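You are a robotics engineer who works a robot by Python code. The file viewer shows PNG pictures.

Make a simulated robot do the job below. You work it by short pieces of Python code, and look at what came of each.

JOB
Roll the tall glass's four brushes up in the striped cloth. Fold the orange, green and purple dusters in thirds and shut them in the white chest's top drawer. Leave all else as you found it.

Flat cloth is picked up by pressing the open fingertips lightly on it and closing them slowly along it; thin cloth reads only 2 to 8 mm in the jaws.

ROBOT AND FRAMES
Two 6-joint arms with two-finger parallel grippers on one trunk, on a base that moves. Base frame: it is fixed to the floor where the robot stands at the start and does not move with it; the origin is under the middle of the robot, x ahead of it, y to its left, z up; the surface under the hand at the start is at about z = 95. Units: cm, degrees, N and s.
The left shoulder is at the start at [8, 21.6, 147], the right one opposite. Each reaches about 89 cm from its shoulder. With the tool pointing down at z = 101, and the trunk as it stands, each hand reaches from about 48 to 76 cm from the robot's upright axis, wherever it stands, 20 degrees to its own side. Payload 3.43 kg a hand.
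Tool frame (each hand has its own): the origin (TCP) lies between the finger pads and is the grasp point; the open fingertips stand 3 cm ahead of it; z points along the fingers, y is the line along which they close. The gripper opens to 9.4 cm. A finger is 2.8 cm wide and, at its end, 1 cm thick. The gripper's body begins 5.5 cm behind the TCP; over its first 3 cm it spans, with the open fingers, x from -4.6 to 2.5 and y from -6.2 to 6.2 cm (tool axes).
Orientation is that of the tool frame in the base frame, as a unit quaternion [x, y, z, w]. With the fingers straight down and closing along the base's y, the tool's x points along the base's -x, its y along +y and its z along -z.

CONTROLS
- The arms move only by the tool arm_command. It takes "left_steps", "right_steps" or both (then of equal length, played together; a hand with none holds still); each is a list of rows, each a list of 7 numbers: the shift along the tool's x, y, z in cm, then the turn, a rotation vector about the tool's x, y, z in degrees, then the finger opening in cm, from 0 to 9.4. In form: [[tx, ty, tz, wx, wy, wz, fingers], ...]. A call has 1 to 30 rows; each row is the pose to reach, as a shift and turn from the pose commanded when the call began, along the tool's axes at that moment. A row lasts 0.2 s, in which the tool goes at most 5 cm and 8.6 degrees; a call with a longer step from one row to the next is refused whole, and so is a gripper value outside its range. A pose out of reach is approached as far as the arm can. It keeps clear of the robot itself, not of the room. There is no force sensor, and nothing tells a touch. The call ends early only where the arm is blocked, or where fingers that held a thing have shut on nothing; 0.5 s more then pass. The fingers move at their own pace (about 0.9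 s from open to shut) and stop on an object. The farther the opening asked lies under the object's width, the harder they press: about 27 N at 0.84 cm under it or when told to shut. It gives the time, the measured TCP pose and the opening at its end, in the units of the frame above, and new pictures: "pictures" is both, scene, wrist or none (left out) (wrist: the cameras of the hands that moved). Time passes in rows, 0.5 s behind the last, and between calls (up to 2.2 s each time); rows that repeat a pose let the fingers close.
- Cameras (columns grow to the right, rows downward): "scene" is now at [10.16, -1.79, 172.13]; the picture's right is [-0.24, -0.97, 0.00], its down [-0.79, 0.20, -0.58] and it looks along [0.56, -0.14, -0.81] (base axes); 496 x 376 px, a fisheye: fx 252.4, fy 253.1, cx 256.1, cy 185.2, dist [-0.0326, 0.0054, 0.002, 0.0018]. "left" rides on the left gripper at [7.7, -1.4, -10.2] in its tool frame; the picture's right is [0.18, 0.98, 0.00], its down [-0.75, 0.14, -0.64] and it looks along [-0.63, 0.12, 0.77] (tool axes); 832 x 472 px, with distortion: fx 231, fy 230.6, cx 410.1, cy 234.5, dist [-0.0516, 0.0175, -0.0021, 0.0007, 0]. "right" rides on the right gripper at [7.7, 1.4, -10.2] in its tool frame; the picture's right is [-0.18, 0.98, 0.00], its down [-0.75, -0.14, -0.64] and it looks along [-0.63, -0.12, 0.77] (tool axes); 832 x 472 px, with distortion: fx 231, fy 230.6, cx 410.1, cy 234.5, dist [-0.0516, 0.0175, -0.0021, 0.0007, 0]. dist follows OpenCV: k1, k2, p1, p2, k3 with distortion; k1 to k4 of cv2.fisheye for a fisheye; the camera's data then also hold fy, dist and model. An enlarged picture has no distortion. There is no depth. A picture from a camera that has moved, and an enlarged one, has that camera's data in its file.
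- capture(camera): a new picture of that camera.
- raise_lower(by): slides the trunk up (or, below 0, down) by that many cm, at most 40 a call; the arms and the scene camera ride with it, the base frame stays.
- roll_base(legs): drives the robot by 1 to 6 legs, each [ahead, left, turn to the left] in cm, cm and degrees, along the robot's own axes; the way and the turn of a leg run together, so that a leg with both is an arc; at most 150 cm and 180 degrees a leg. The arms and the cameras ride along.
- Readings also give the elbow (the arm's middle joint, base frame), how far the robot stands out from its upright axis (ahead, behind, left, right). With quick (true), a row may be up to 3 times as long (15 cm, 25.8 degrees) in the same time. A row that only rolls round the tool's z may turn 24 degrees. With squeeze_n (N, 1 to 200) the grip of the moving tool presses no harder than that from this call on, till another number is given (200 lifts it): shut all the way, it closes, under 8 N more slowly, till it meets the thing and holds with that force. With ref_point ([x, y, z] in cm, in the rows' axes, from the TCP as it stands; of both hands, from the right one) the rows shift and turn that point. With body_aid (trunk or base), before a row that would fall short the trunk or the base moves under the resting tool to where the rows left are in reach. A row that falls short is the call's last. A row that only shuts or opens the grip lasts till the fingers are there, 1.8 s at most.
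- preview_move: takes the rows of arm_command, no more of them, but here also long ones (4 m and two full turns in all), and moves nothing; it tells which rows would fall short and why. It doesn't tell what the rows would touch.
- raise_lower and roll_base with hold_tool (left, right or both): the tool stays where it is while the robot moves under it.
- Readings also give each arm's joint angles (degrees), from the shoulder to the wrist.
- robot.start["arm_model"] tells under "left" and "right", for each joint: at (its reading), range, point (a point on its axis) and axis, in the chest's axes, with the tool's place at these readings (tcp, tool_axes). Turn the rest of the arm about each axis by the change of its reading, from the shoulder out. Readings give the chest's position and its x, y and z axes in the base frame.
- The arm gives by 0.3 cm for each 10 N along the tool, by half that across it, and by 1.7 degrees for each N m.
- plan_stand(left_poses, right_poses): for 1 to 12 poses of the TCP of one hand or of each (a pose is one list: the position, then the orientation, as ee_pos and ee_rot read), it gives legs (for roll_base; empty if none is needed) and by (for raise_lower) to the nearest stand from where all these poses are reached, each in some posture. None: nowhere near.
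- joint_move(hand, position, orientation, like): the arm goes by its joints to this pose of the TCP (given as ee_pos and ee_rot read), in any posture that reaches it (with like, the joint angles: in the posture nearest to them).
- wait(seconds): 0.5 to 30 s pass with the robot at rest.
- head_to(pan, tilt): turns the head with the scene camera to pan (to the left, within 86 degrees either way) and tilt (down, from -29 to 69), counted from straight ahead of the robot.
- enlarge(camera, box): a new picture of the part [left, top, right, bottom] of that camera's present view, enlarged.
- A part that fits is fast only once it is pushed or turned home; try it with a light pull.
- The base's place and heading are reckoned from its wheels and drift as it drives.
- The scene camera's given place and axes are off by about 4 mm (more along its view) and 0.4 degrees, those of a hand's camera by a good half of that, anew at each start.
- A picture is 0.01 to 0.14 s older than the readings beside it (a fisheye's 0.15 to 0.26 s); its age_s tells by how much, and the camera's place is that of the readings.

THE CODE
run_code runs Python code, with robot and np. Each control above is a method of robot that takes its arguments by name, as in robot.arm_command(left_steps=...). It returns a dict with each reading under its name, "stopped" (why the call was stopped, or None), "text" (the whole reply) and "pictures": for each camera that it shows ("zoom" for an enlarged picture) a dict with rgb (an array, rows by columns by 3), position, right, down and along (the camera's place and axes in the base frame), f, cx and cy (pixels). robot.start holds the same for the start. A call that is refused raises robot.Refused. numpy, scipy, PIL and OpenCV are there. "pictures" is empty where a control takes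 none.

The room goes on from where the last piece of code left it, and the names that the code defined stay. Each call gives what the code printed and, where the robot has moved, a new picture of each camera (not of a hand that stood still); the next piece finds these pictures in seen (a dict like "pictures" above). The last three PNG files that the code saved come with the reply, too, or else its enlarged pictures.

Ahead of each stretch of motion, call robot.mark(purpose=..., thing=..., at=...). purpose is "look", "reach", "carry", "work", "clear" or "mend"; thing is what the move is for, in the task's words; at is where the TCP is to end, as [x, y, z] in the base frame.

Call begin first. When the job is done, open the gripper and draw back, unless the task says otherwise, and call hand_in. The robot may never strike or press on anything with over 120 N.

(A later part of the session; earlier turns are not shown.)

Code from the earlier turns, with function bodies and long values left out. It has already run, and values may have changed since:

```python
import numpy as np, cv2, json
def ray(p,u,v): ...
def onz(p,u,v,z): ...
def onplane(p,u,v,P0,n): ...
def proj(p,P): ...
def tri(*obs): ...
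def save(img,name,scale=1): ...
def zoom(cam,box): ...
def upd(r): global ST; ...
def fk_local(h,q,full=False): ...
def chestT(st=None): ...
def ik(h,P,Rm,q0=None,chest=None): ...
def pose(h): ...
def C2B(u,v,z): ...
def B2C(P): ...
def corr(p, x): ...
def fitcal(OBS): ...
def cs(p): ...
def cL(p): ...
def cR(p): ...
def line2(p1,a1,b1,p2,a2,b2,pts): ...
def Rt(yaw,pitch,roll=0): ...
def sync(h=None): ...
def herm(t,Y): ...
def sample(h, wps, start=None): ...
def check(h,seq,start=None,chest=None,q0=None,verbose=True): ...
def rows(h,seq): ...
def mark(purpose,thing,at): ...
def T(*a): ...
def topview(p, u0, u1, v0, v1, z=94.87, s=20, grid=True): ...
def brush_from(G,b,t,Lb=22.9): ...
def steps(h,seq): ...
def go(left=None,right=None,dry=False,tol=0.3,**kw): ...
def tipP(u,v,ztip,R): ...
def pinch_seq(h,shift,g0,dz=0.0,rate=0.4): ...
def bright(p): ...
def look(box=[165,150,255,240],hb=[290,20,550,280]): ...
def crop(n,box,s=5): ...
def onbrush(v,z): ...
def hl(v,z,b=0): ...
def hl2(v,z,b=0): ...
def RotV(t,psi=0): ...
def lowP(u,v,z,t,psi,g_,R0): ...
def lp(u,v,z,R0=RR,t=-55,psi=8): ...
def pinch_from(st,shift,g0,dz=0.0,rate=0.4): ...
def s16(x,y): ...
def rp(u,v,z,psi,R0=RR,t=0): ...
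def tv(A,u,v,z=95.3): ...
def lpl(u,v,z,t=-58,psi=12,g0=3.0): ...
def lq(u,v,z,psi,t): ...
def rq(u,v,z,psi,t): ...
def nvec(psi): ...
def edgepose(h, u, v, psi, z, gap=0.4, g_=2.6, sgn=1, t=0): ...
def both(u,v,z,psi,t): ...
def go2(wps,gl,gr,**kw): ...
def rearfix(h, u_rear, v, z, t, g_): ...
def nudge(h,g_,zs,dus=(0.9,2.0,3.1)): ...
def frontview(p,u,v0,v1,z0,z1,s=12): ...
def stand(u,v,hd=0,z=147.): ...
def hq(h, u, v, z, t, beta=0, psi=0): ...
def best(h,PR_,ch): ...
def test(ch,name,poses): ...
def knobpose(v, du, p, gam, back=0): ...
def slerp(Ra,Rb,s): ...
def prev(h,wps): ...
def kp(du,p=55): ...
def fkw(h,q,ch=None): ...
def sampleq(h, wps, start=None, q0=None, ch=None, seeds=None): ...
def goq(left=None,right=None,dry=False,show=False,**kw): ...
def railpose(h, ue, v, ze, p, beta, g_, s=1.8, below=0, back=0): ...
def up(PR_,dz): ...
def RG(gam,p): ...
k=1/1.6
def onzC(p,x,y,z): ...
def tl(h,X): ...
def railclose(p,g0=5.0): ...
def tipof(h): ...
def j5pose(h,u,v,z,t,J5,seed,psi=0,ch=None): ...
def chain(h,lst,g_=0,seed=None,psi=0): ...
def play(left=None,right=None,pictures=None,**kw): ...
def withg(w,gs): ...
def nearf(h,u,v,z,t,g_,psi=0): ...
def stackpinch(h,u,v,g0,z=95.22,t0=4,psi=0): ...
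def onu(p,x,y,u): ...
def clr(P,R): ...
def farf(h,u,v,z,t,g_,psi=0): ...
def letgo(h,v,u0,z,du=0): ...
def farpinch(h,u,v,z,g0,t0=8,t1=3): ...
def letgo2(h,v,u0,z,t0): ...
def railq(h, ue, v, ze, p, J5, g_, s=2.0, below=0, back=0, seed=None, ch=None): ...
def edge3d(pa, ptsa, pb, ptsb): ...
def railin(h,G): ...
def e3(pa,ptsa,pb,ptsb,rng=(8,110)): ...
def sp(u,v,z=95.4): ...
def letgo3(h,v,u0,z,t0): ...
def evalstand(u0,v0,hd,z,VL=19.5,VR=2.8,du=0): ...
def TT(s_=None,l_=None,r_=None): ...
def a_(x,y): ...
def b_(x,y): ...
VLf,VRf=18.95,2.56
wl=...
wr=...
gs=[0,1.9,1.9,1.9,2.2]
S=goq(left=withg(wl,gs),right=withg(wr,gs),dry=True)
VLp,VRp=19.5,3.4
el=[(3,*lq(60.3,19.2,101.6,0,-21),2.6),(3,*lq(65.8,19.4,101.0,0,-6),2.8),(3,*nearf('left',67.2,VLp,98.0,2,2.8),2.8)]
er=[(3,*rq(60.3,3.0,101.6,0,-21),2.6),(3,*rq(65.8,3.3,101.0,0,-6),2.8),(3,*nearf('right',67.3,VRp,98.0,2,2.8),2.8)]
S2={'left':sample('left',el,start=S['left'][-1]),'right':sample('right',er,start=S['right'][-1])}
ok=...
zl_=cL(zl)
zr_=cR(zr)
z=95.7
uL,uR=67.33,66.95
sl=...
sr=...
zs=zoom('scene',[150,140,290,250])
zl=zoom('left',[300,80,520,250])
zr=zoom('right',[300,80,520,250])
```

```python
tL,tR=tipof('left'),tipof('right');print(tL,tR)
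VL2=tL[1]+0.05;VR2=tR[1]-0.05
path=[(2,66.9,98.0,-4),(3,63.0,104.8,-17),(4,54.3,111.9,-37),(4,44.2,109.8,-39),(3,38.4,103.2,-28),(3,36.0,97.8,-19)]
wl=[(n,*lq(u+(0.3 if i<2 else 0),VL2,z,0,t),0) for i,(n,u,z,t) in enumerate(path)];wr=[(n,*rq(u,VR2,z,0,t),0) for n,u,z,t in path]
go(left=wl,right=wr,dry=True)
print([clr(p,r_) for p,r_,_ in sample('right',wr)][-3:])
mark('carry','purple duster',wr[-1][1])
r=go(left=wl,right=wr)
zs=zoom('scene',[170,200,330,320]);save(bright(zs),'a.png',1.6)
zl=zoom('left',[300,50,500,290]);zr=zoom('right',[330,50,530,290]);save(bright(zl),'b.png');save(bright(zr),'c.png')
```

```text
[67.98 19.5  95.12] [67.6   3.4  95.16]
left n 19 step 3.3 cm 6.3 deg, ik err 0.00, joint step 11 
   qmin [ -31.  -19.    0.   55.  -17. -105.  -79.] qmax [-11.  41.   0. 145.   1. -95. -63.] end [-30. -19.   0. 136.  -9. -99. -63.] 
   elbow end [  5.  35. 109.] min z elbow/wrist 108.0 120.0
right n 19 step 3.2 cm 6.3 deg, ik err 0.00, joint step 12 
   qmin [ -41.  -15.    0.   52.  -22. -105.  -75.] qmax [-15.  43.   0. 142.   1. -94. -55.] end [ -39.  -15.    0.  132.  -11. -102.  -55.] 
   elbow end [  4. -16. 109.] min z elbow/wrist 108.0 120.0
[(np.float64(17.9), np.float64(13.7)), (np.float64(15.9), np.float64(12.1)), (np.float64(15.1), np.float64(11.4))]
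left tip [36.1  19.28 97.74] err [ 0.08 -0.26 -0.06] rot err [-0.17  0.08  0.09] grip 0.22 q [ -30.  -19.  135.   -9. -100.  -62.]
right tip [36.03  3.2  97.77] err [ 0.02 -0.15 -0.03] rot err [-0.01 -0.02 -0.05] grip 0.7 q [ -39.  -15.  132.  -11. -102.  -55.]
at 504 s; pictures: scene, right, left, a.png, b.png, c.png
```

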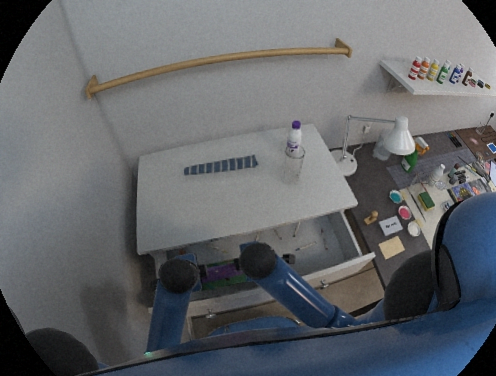

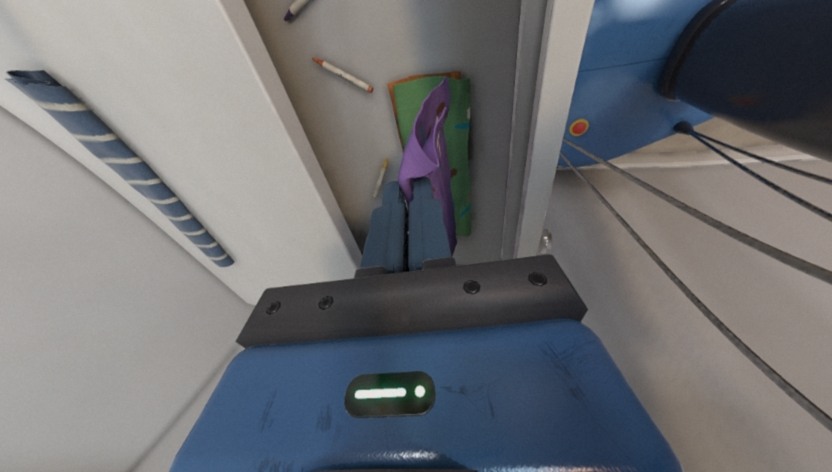

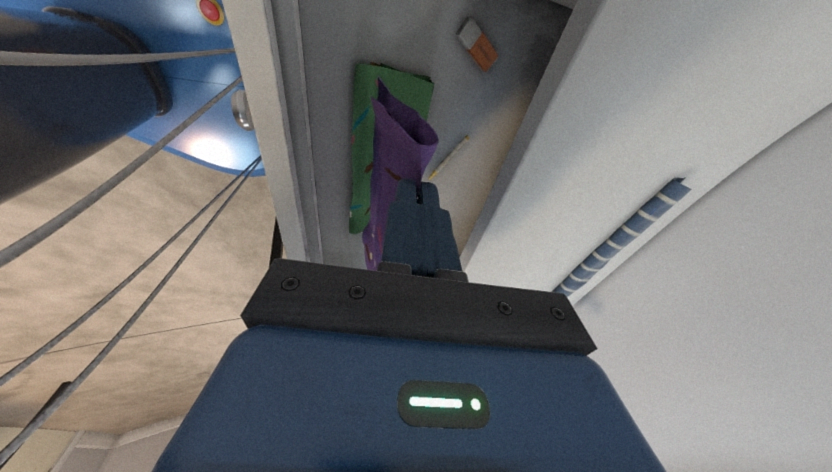

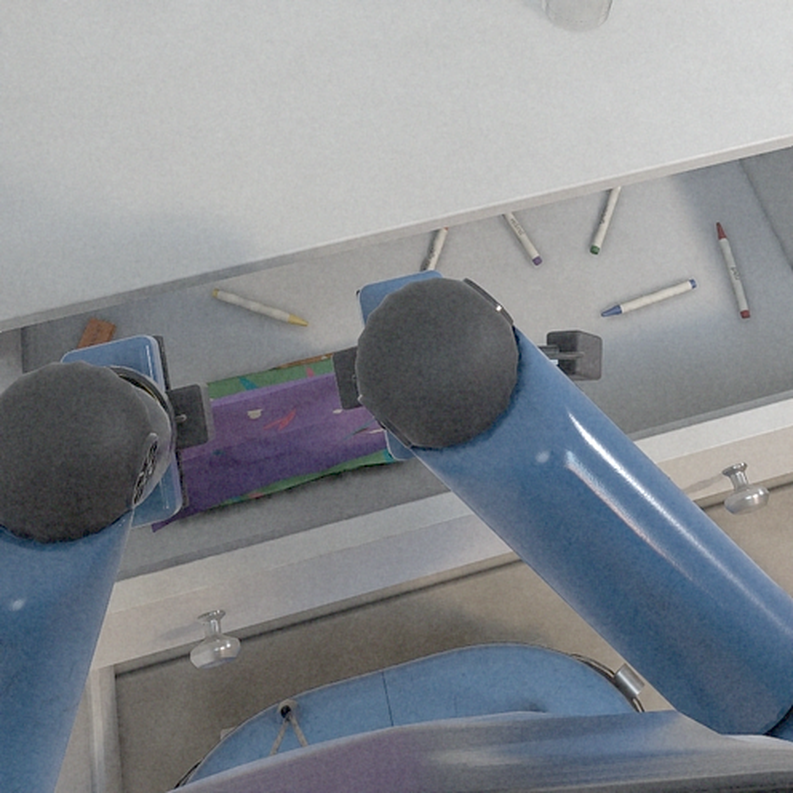

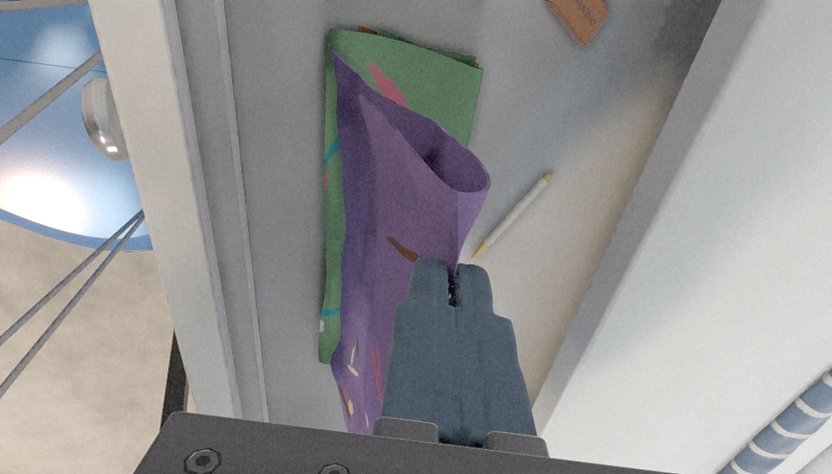

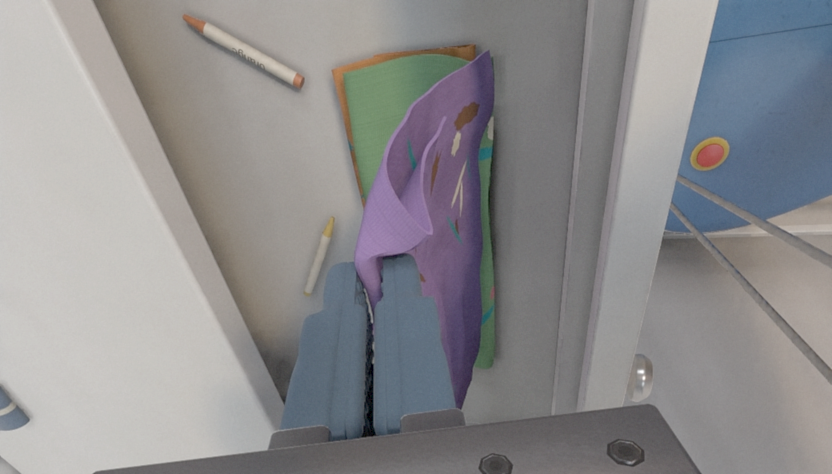

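```python
zl=zoom('left',[300,50,500,290]);zr=zoom('right',[330,50,530,290]);save(bright(zl),'b.png');save(bright(zr),'c.png')
zs=zoom('scene',[180,225,290,305]);save(topview(cs(zs),28,56,-10,32,z=81.3,s=20),'a.png')
```

```text
at 507 s; pictures: b.png, c.png, a.png
```

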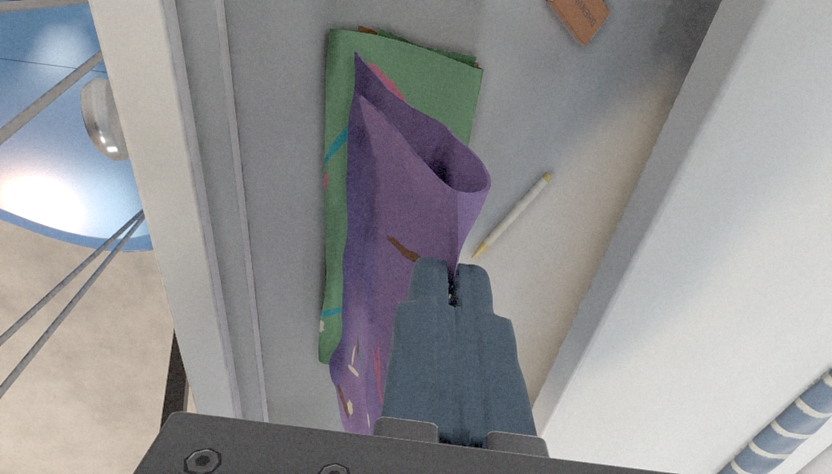

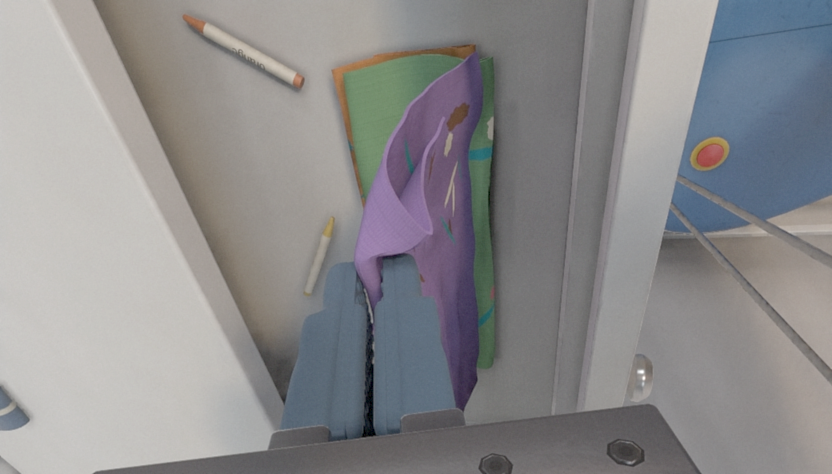

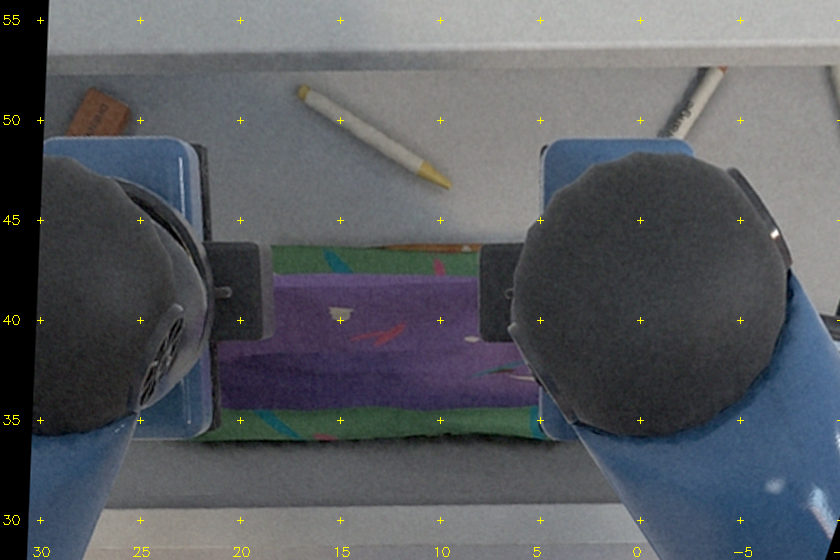

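```python
path=[(2,36.5,96.0,-19),(2,38.9,94.1,-23),(3,42.5,90.3,-29),(3,45.3,86.7,-35)]
wl=[(n,*lq(u-0.05,VL2,z,0,t),0) for n,u,z,t in path];wr=[(n,*rq(u,VR2,z,0,t),0) for n,u,z,t in path]
print([clr(p,r_) for p,r_,_ in sample('right',wr)][-3:])
mark('work','purple duster',wr[-1][1])
r=go(left=wl,right=wr)
zs=zoom('scene',[180,225,290,305]);save(topview(cs(zs),28,56,-10,32,z=78.9,s=20),'a.png')
zl=zoom('left',[220,50,530,280]);zr=zoom('right',[330,50,640,280]);save(bright(zl),'b.png');save(bright(zr),'c.png')
```

```text
[(np.float64(5.0), np.float64(4.8)), (np.float64(3.4), np.float64(4.4)), (np.float64(2.7), np.float64(4.2))]
left tip [45.35 19.22 86.73] err [ 0.08 -0.32  0.03] rot err [-0.28  0.06 -0.12] grip 0.22 q [-26. -17. 108. -16. -60. -60.]
right tip [45.31  3.1  86.7 ] err [-0.   -0.24  0.  ] rot err [-0.31  0.06 -0.17] grip 0.7 q [-34. -14. 106. -20. -64. -52.]
at 510 s; pictures: scene, right, left, a.png, b.png, c.png
```

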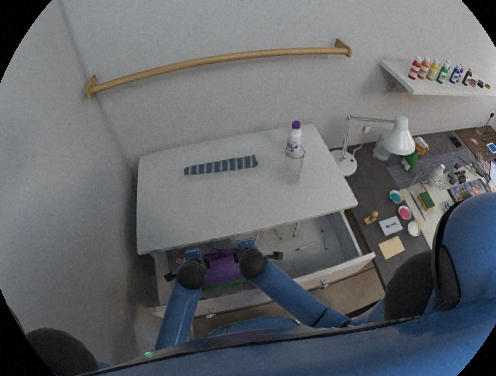

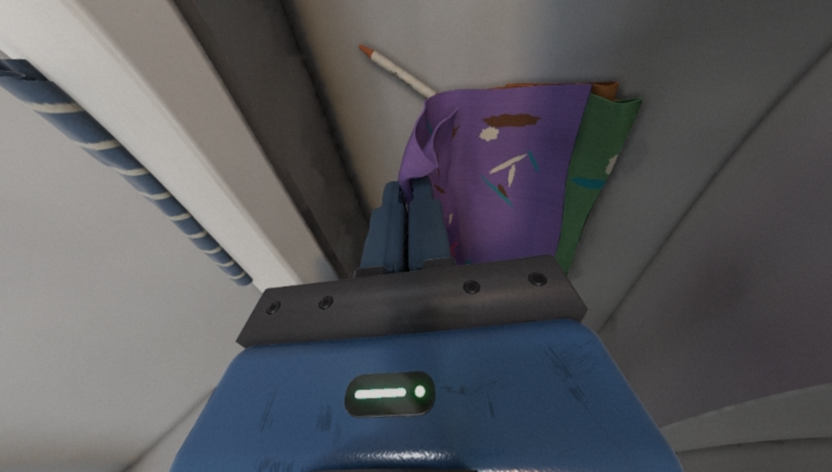

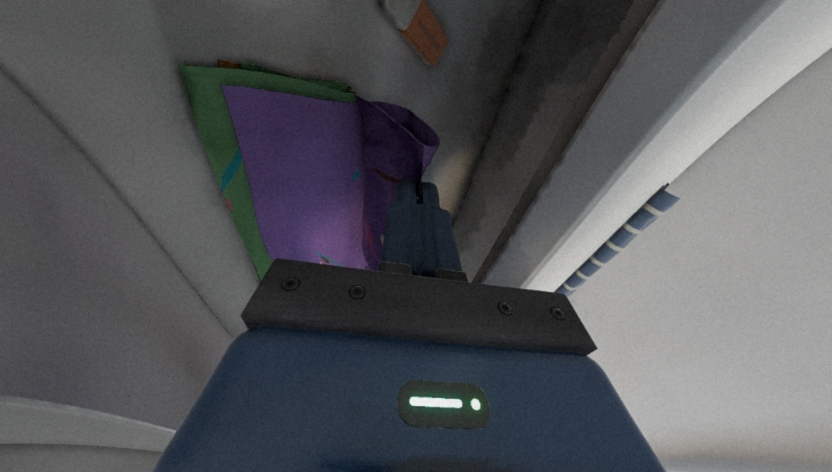

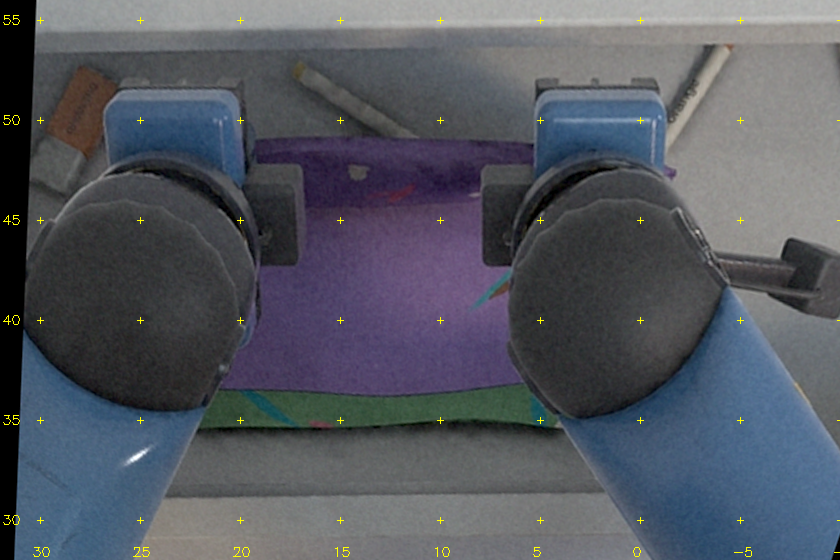

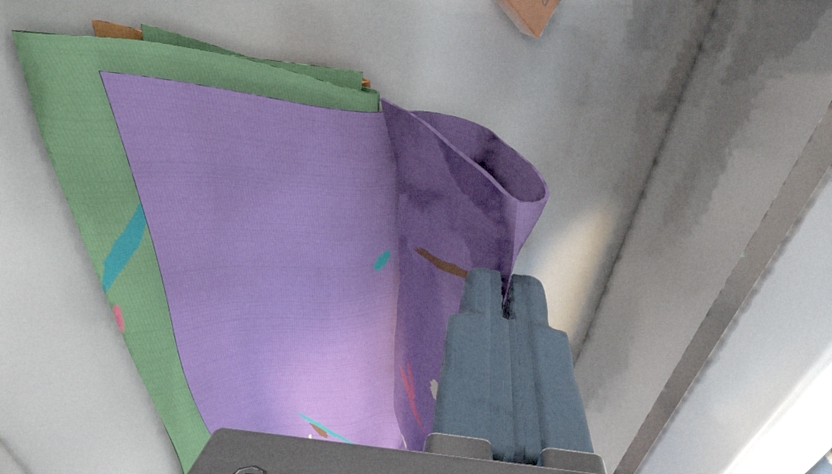

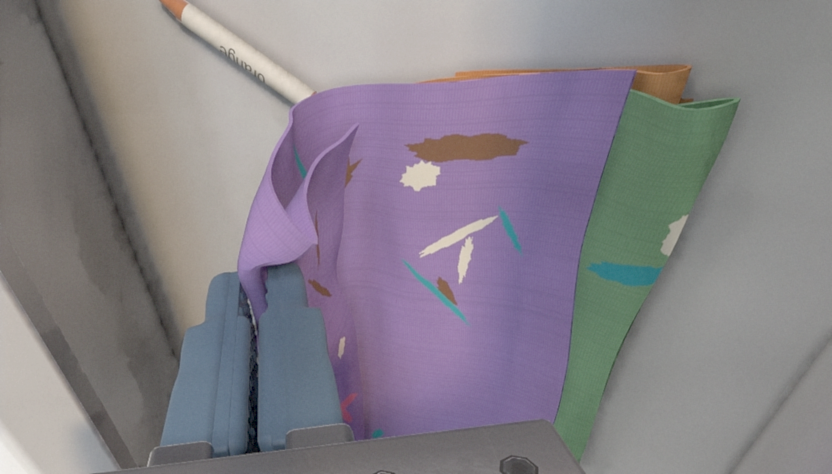

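```python
path=[(3,42.8,86.3,-24),(2,40.4,84.8,-13),(2,38.7,82.4,-5),(2,38.0,80.4,0)]
wl=[(n,*lq(u-0.05,VL2+0.1,z,0,t),0) for n,u,z,t in path];wr=[(n,*rq(u,VR2+0.1,z,0,t),0) for n,u,z,t in path]
print([clr(p,r_) for p,r_,_ in sample('right',wr)][-4:])
mark('work','purple duster',wr[-1][1])
r=go(left=wl,right=wr)
zs=zoom('scene',[180,225,290,305]);save(topview(cs(zs),28,56,-10,32,z=79.4,s=20),'a.png')
zl=zoom('left',[310,60,570,260]);zr=zoom('right',[260,60,520,260]);save(bright(zl),'b.png');save(bright(zr),'c.png')
```

```text
[(np.float64(2.8), np.float64(2.3)), (np.float64(3.1), np.float64(1.8)), (np.float64(3.0), np.float64(1.8)), (np.float64(2.9), np.float64(1.8))]
left tip [38.03 19.26 80.44] err [ 0.05 -0.38  0.04] rot err [-0.3  -0.02  0.01] grip 0.22 q [-21.  -8.  97.   1. -89. -69.]
right tip [38.04  3.27 80.39] err [ 0.02 -0.18 -0.01] rot err [-0.19 -0.12  0.01] grip 0.67 q [-28.  -5.  94.   1. -89. -62.]
at 512 s; pictures: scene, right, left, a.png, b.png, c.png
```

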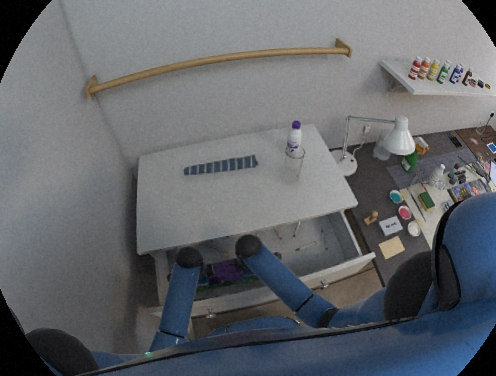

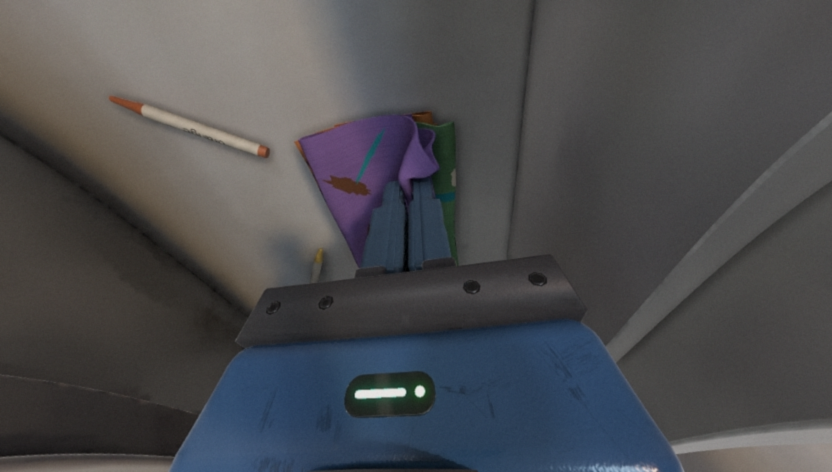

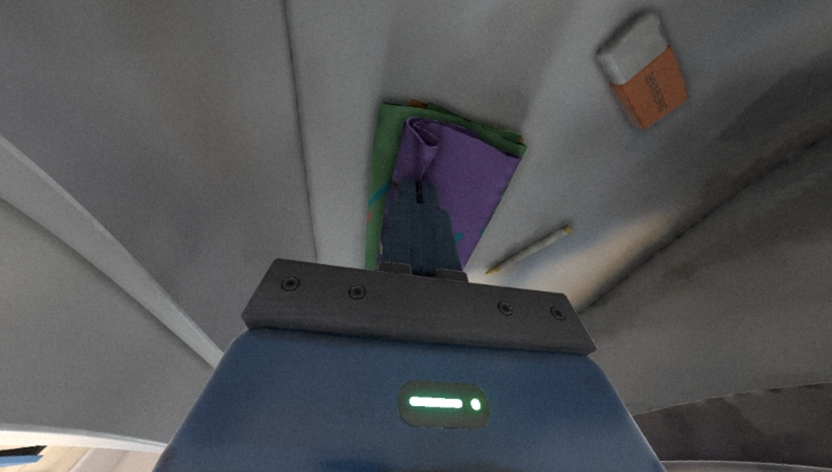

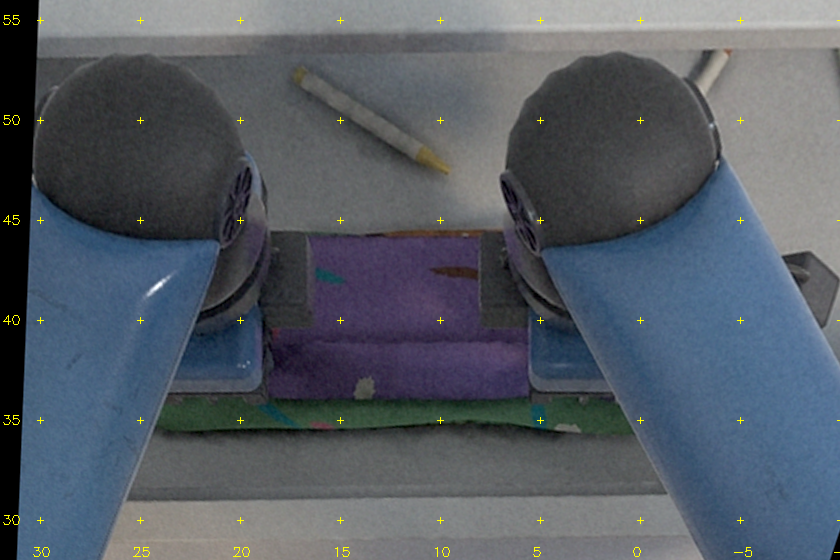

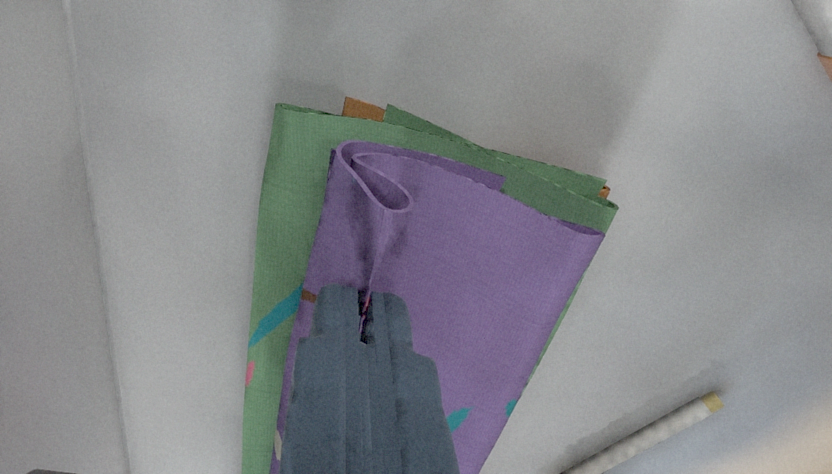

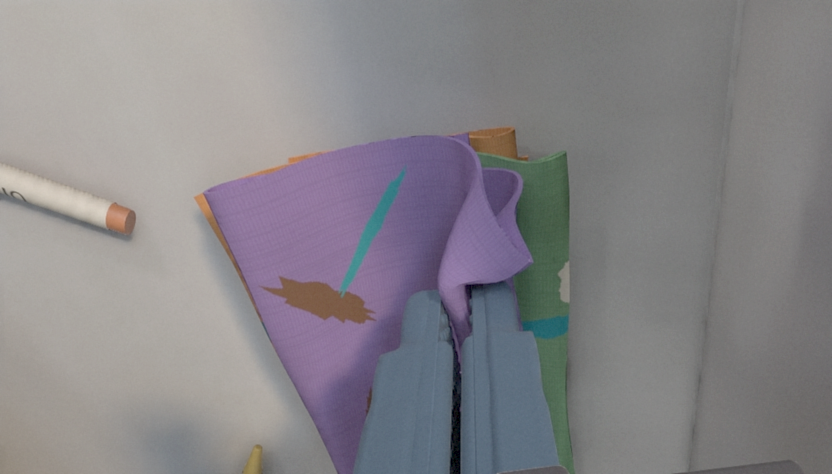

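```python
def letgo4(h,v,u0,z):
    f=lq if h=='left' else rq
    return [(3,*f(u0,v,z,0,6),0),(1,*farf(h,u0+0.3,v,z,8,0.9),1.9),(2,*farf(h,u0+0.1,v,z,11,1.9),1.9),(4,*farf(h,u0-1.5,v,z-0.2,19,1.9),1.9),(3,*farf(h,u0-0.7,v,z+3.5,11,1.9),1.9),(3,*farf(h,u0+2.4,v,z+9,-6,1.9),1.9)]
wl=letgo4('left',VL2+0.1,36.6,80.35);wr=letgo4('right',VR2+0.1,37.0,80.35)
cl=[clr(p,r_) for p,r_,_ in sample('right',wr)+sample('left',wl)];print(np.array(cl).T)
if np.min(cl)>=0.9:
    mark('clear','purple duster',wr[-1][1])
    r=go(left=wl,right=wr)
    zs=zoom('scene',[180,225,290,305]);save(topview(cs(zs),28,56,-10,32,z=79.4,s=20),'a.png')
    zl=zoom('left',[310,60,570,260]);zr=zoom('right',[260,60,520,260]);save(bright(zl),'b.png');save(bright(zr),'c.png')
```

```text
[[2.8 2.6 2.4 2.  1.9 2.  1.9 1.8 1.8 1.7 1.9 2.3 3.2 3.7 4.  4.7 3.  3.  2.8 2.4 2.3 2.4 2.3 2.2 2.2 2.1 2.3 2.7 3.6 4.1 4.4 5. ]
 [1.7 1.7 1.7 1.9 1.8 1.7 1.6 1.6 1.6 1.6 1.7 2.5 2.6 3.4 4.8 5.4 1.6 1.4 1.3 1.5 1.4 1.3 1.2 1.2 1.2 1.2 1.4 2.1 2.2 3.2 4.5 5.2]]
left tip [38.19 19.3  89.27] err [ 0.1  -0.34  0.02] rot err [-0.35 -0.27  0.12] grip 1.92 q [-23. -11. 116.  -1. -98. -67.]
right tip [38.51  3.21 89.23] err [ 0.04 -0.24 -0.02] rot err [-0.22 -0.04 -0.22] grip 1.89 q [-30.  -8. 112.  -2. -99. -60.]
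at 516 s; pictures: scene, right, left, a.png, b.png, c.png
```

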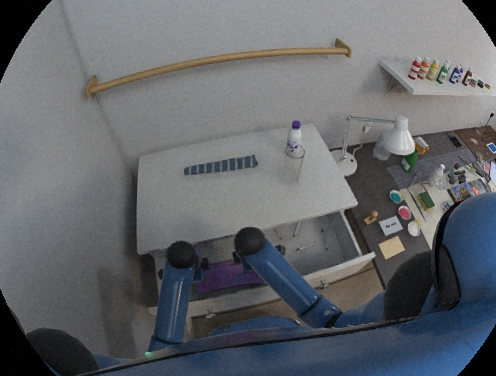

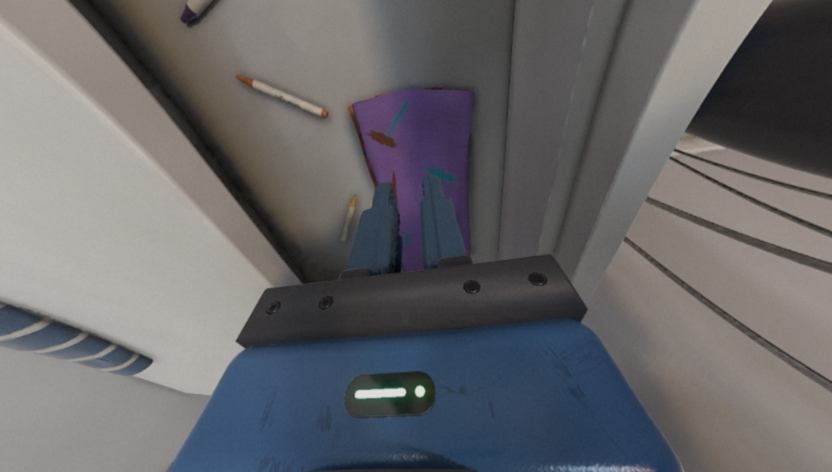

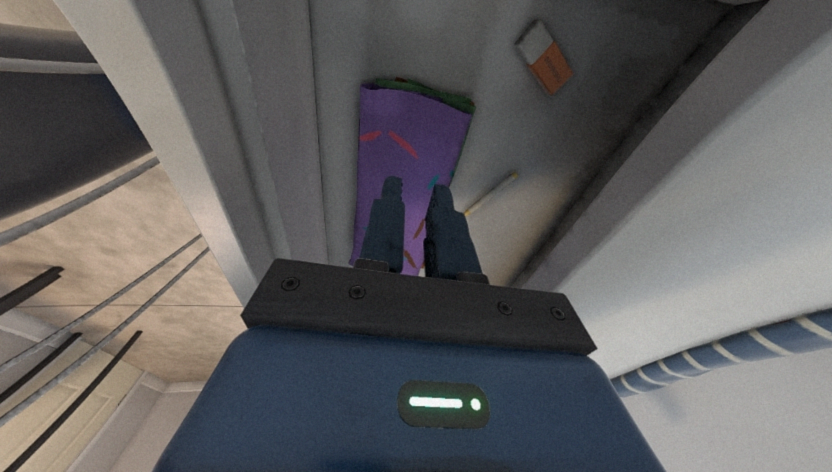

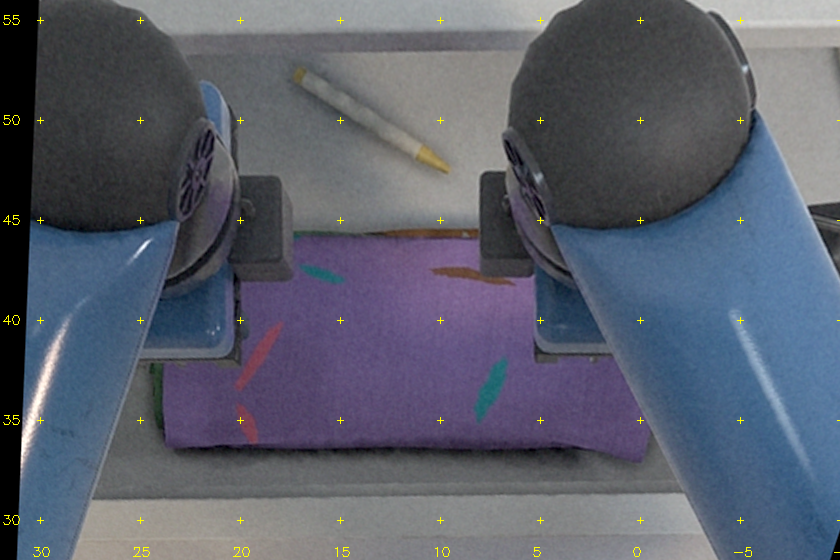

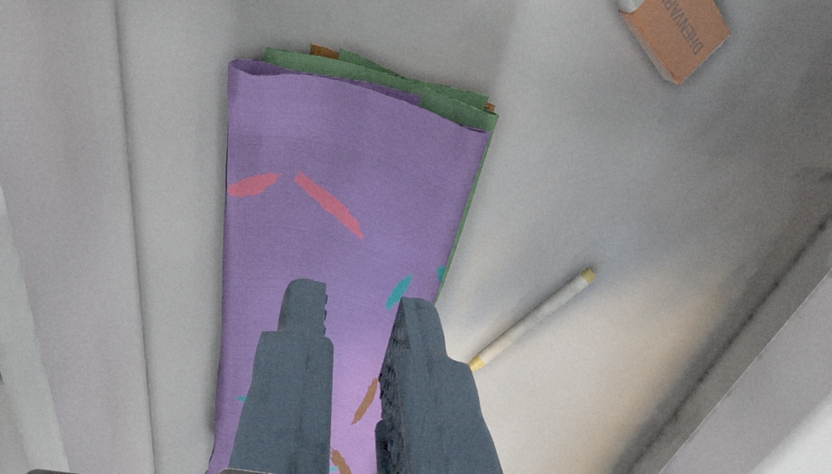

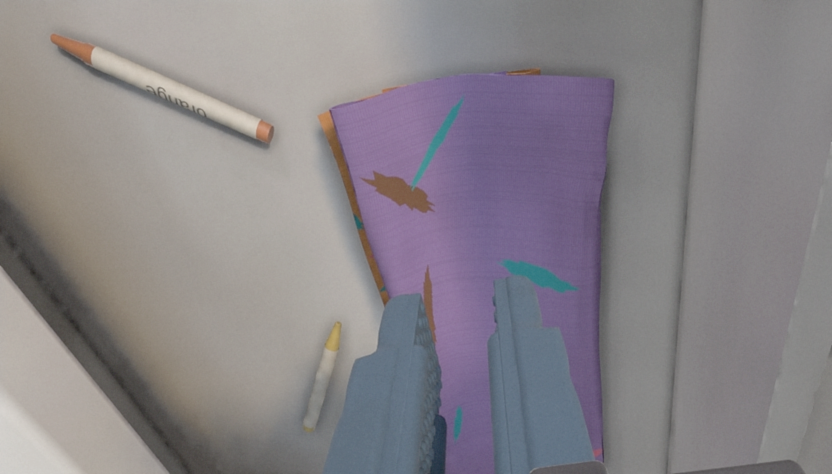

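```python
zl_=cL(zl);zr_=cR(zr)
zs2=zoom('scene',[190,250,265,305]);zs2_=cs(zs2);save(bright(zs2),'a.png',1.6)
pl=cL(robot.capture(camera='left')['pictures']['left']);pr=cR(robot.capture(camera='right')['pictures']['right'])
for z in (78,78.6,79.2):
    print(z,'L',[onzC(zl_,x,y,z)[:2].round(1).tolist() for x,y in [(230,63),(488,133),(226,200),(455,250),(220,350),(212,460),(421,97)]])
    print(z,'R',[onzC(zr_,x,y,z)[:2].round(1).tolist() for x,y in [(614,80),(331,110),(604,200),(360,210),(600,300),(385,290),(602,440)]])
zl2=zoom('left',[345,70,485,130]);zr2=zoom('right',[340,70,485,130]);save(bright(zl2),'b.png',1.5);save(bright(zr2),'c.png',1.5)
print('right near corner',T((zr_,614,80),(zl_,209,461)))
```

```text
78 L [[34.2, 23.2], [44.9, 22.5], [34.2, 18.0], [45.3, 17.2], [34.2, 9.9], [34.0, 1.2], [41.7, 23.3]]
78 R [[33.1, -0.2], [44.5, -1.0], [33.5, 4.4], [44.6, 3.2], [33.8, 9.3], [44.6, 7.3], [33.9, 19.2]]
78.6 L [[34.2, 23.3], [44.7, 22.6], [34.3, 18.3], [45.0, 17.5], [34.3, 10.4], [34.1, 1.9], [41.5, 23.4]]
78.6 R [[33.2, -0.3], [44.3, -1.1], [33.6, 4.1], [44.4, 3.0], [33.9, 9.0], [44.4, 7.0], [33.9, 18.6]]
79.2 L [[34.2, 23.4], [44.5, 22.7], [34.3, 18.5], [44.8, 17.7], [34.3, 10.8], [34.1, 2.5], [41.4, 23.5]]
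79.2 R [[33.2, -0.4], [44.1, -1.2], [33.7, 3.9], [44.2, 2.8], [33.9, 8.6], [44.2, 6.7], [34.0, 18.0]]
right near corner (array([33.4 ,  0.02, 77.04]), [0.39, 0.39])
at 516 s; pictures: a.png, b.png, c.png
```

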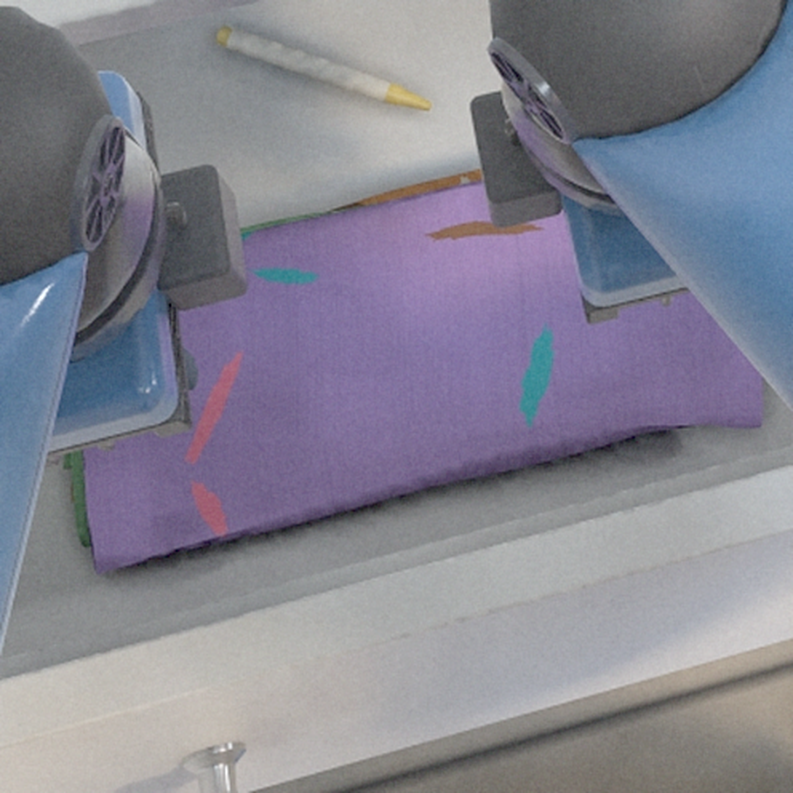

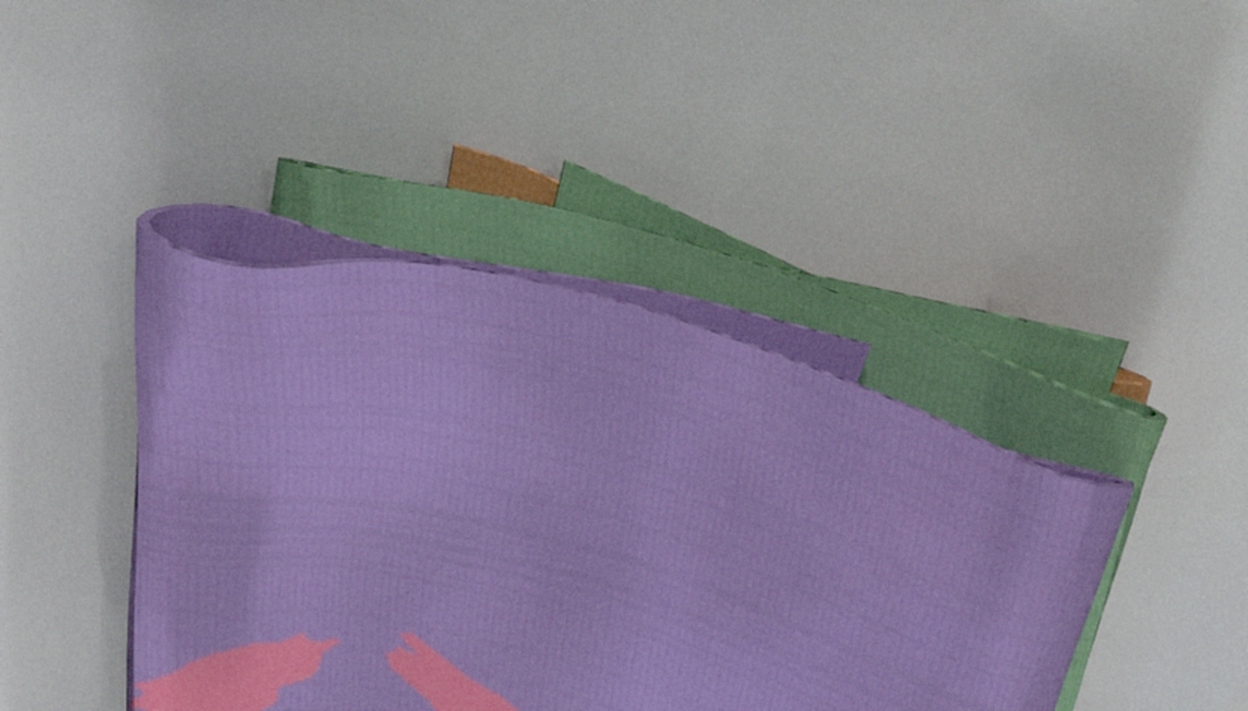

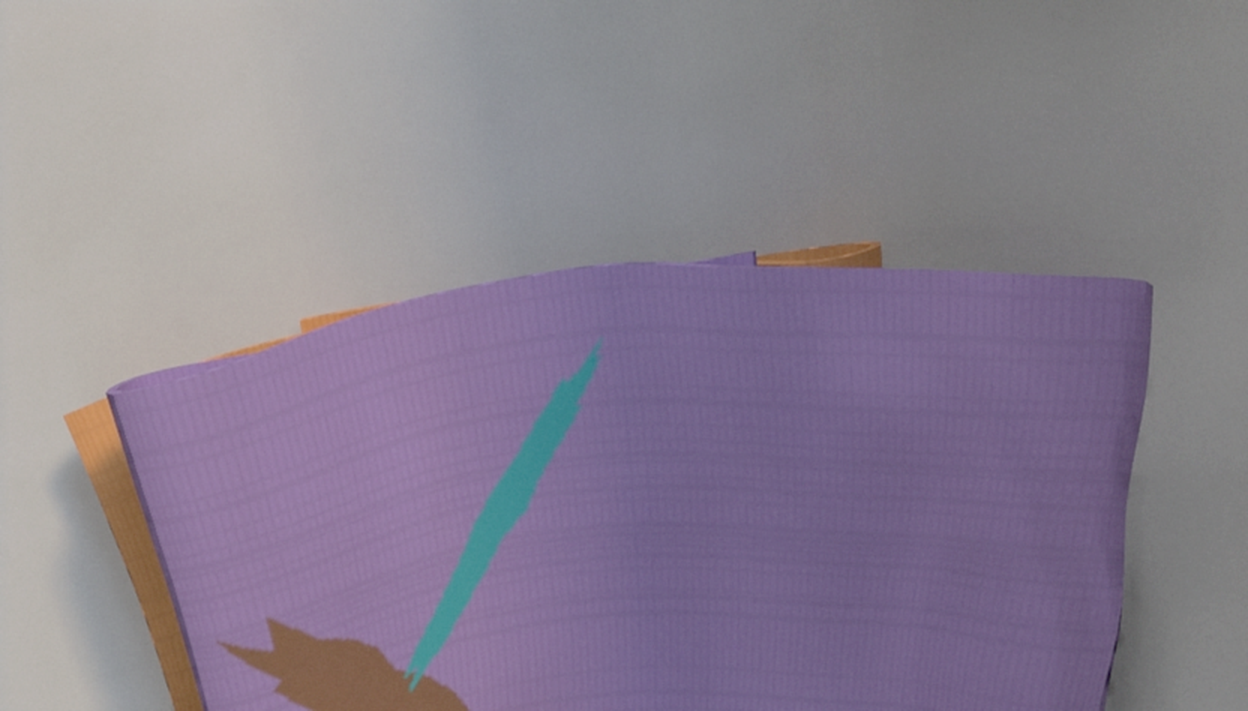

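```python
zl3=zoom('left',[340,115,420,275]);zr3=zoom('right',[420,80,490,270]);save(bright(zl3),'b.png',2);save(bright(zr3),'c.png',2)
print(zl3['rgb'].shape,zr3['rgb'].shape)
zs2_=cs(zs2)
print('teal near end',T((zr_,578,290),(zl_,238,398),(zs2_,529*k,426*k)),T((zr_,578,290),(zl_,238,398)))
print('red near end',T((zl_,228,192),(zs2_,222*k,535*k)),T((zl_,228,192),(zr_,601,456)))
print('red far end',T((zl_,363,237),(zs2_,241*k,352*k)))
print('teal far end',T((zr_,500,262),(zs2_,549*k,329*k)))
print('brown',T((zr_,427,265),(zl_,377,378)), T((zr_,427,265),(zs2_,541*k,228*k)))
print('left near corner',T((zl_,230,63),(zs2_,97*k,571*k)),'right near corner',T((zr_,614,80),(zs2_,760*k,426*k)))
```

```text
(474, 832, 3) (474, 832, 3)
teal near end (array([35.05,  7.95, 79.35]), [0.15, 0.34, 0.23]) (array([35.14,  7.85, 79.41]), [0.23, 0.23])
red near end (array([34.08, 19.12, 79.52]), [0.33, 0.33]) (array([34.23, 18.95, 79.56]), [0.13, 0.13])
red far end (array([40.11, 17.84, 79.33]), [0.19, 0.19])
teal far end (array([38.5 ,  6.7 , 77.82]), [0.02, 0.02])
brown (array([43.32,  7.39, 75.8 ]), [0.6, 0.6]) (array([42.12,  6.23, 78.14]), [0.05, 0.05])
left near corner (array([33.99, 23.54, 79.07]), [0.3, 0.3]) right near corner (array([33.15, -0.16, 78.13]), [0.05, 0.05])
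at 516 s; pictures: b.png, c.png
```

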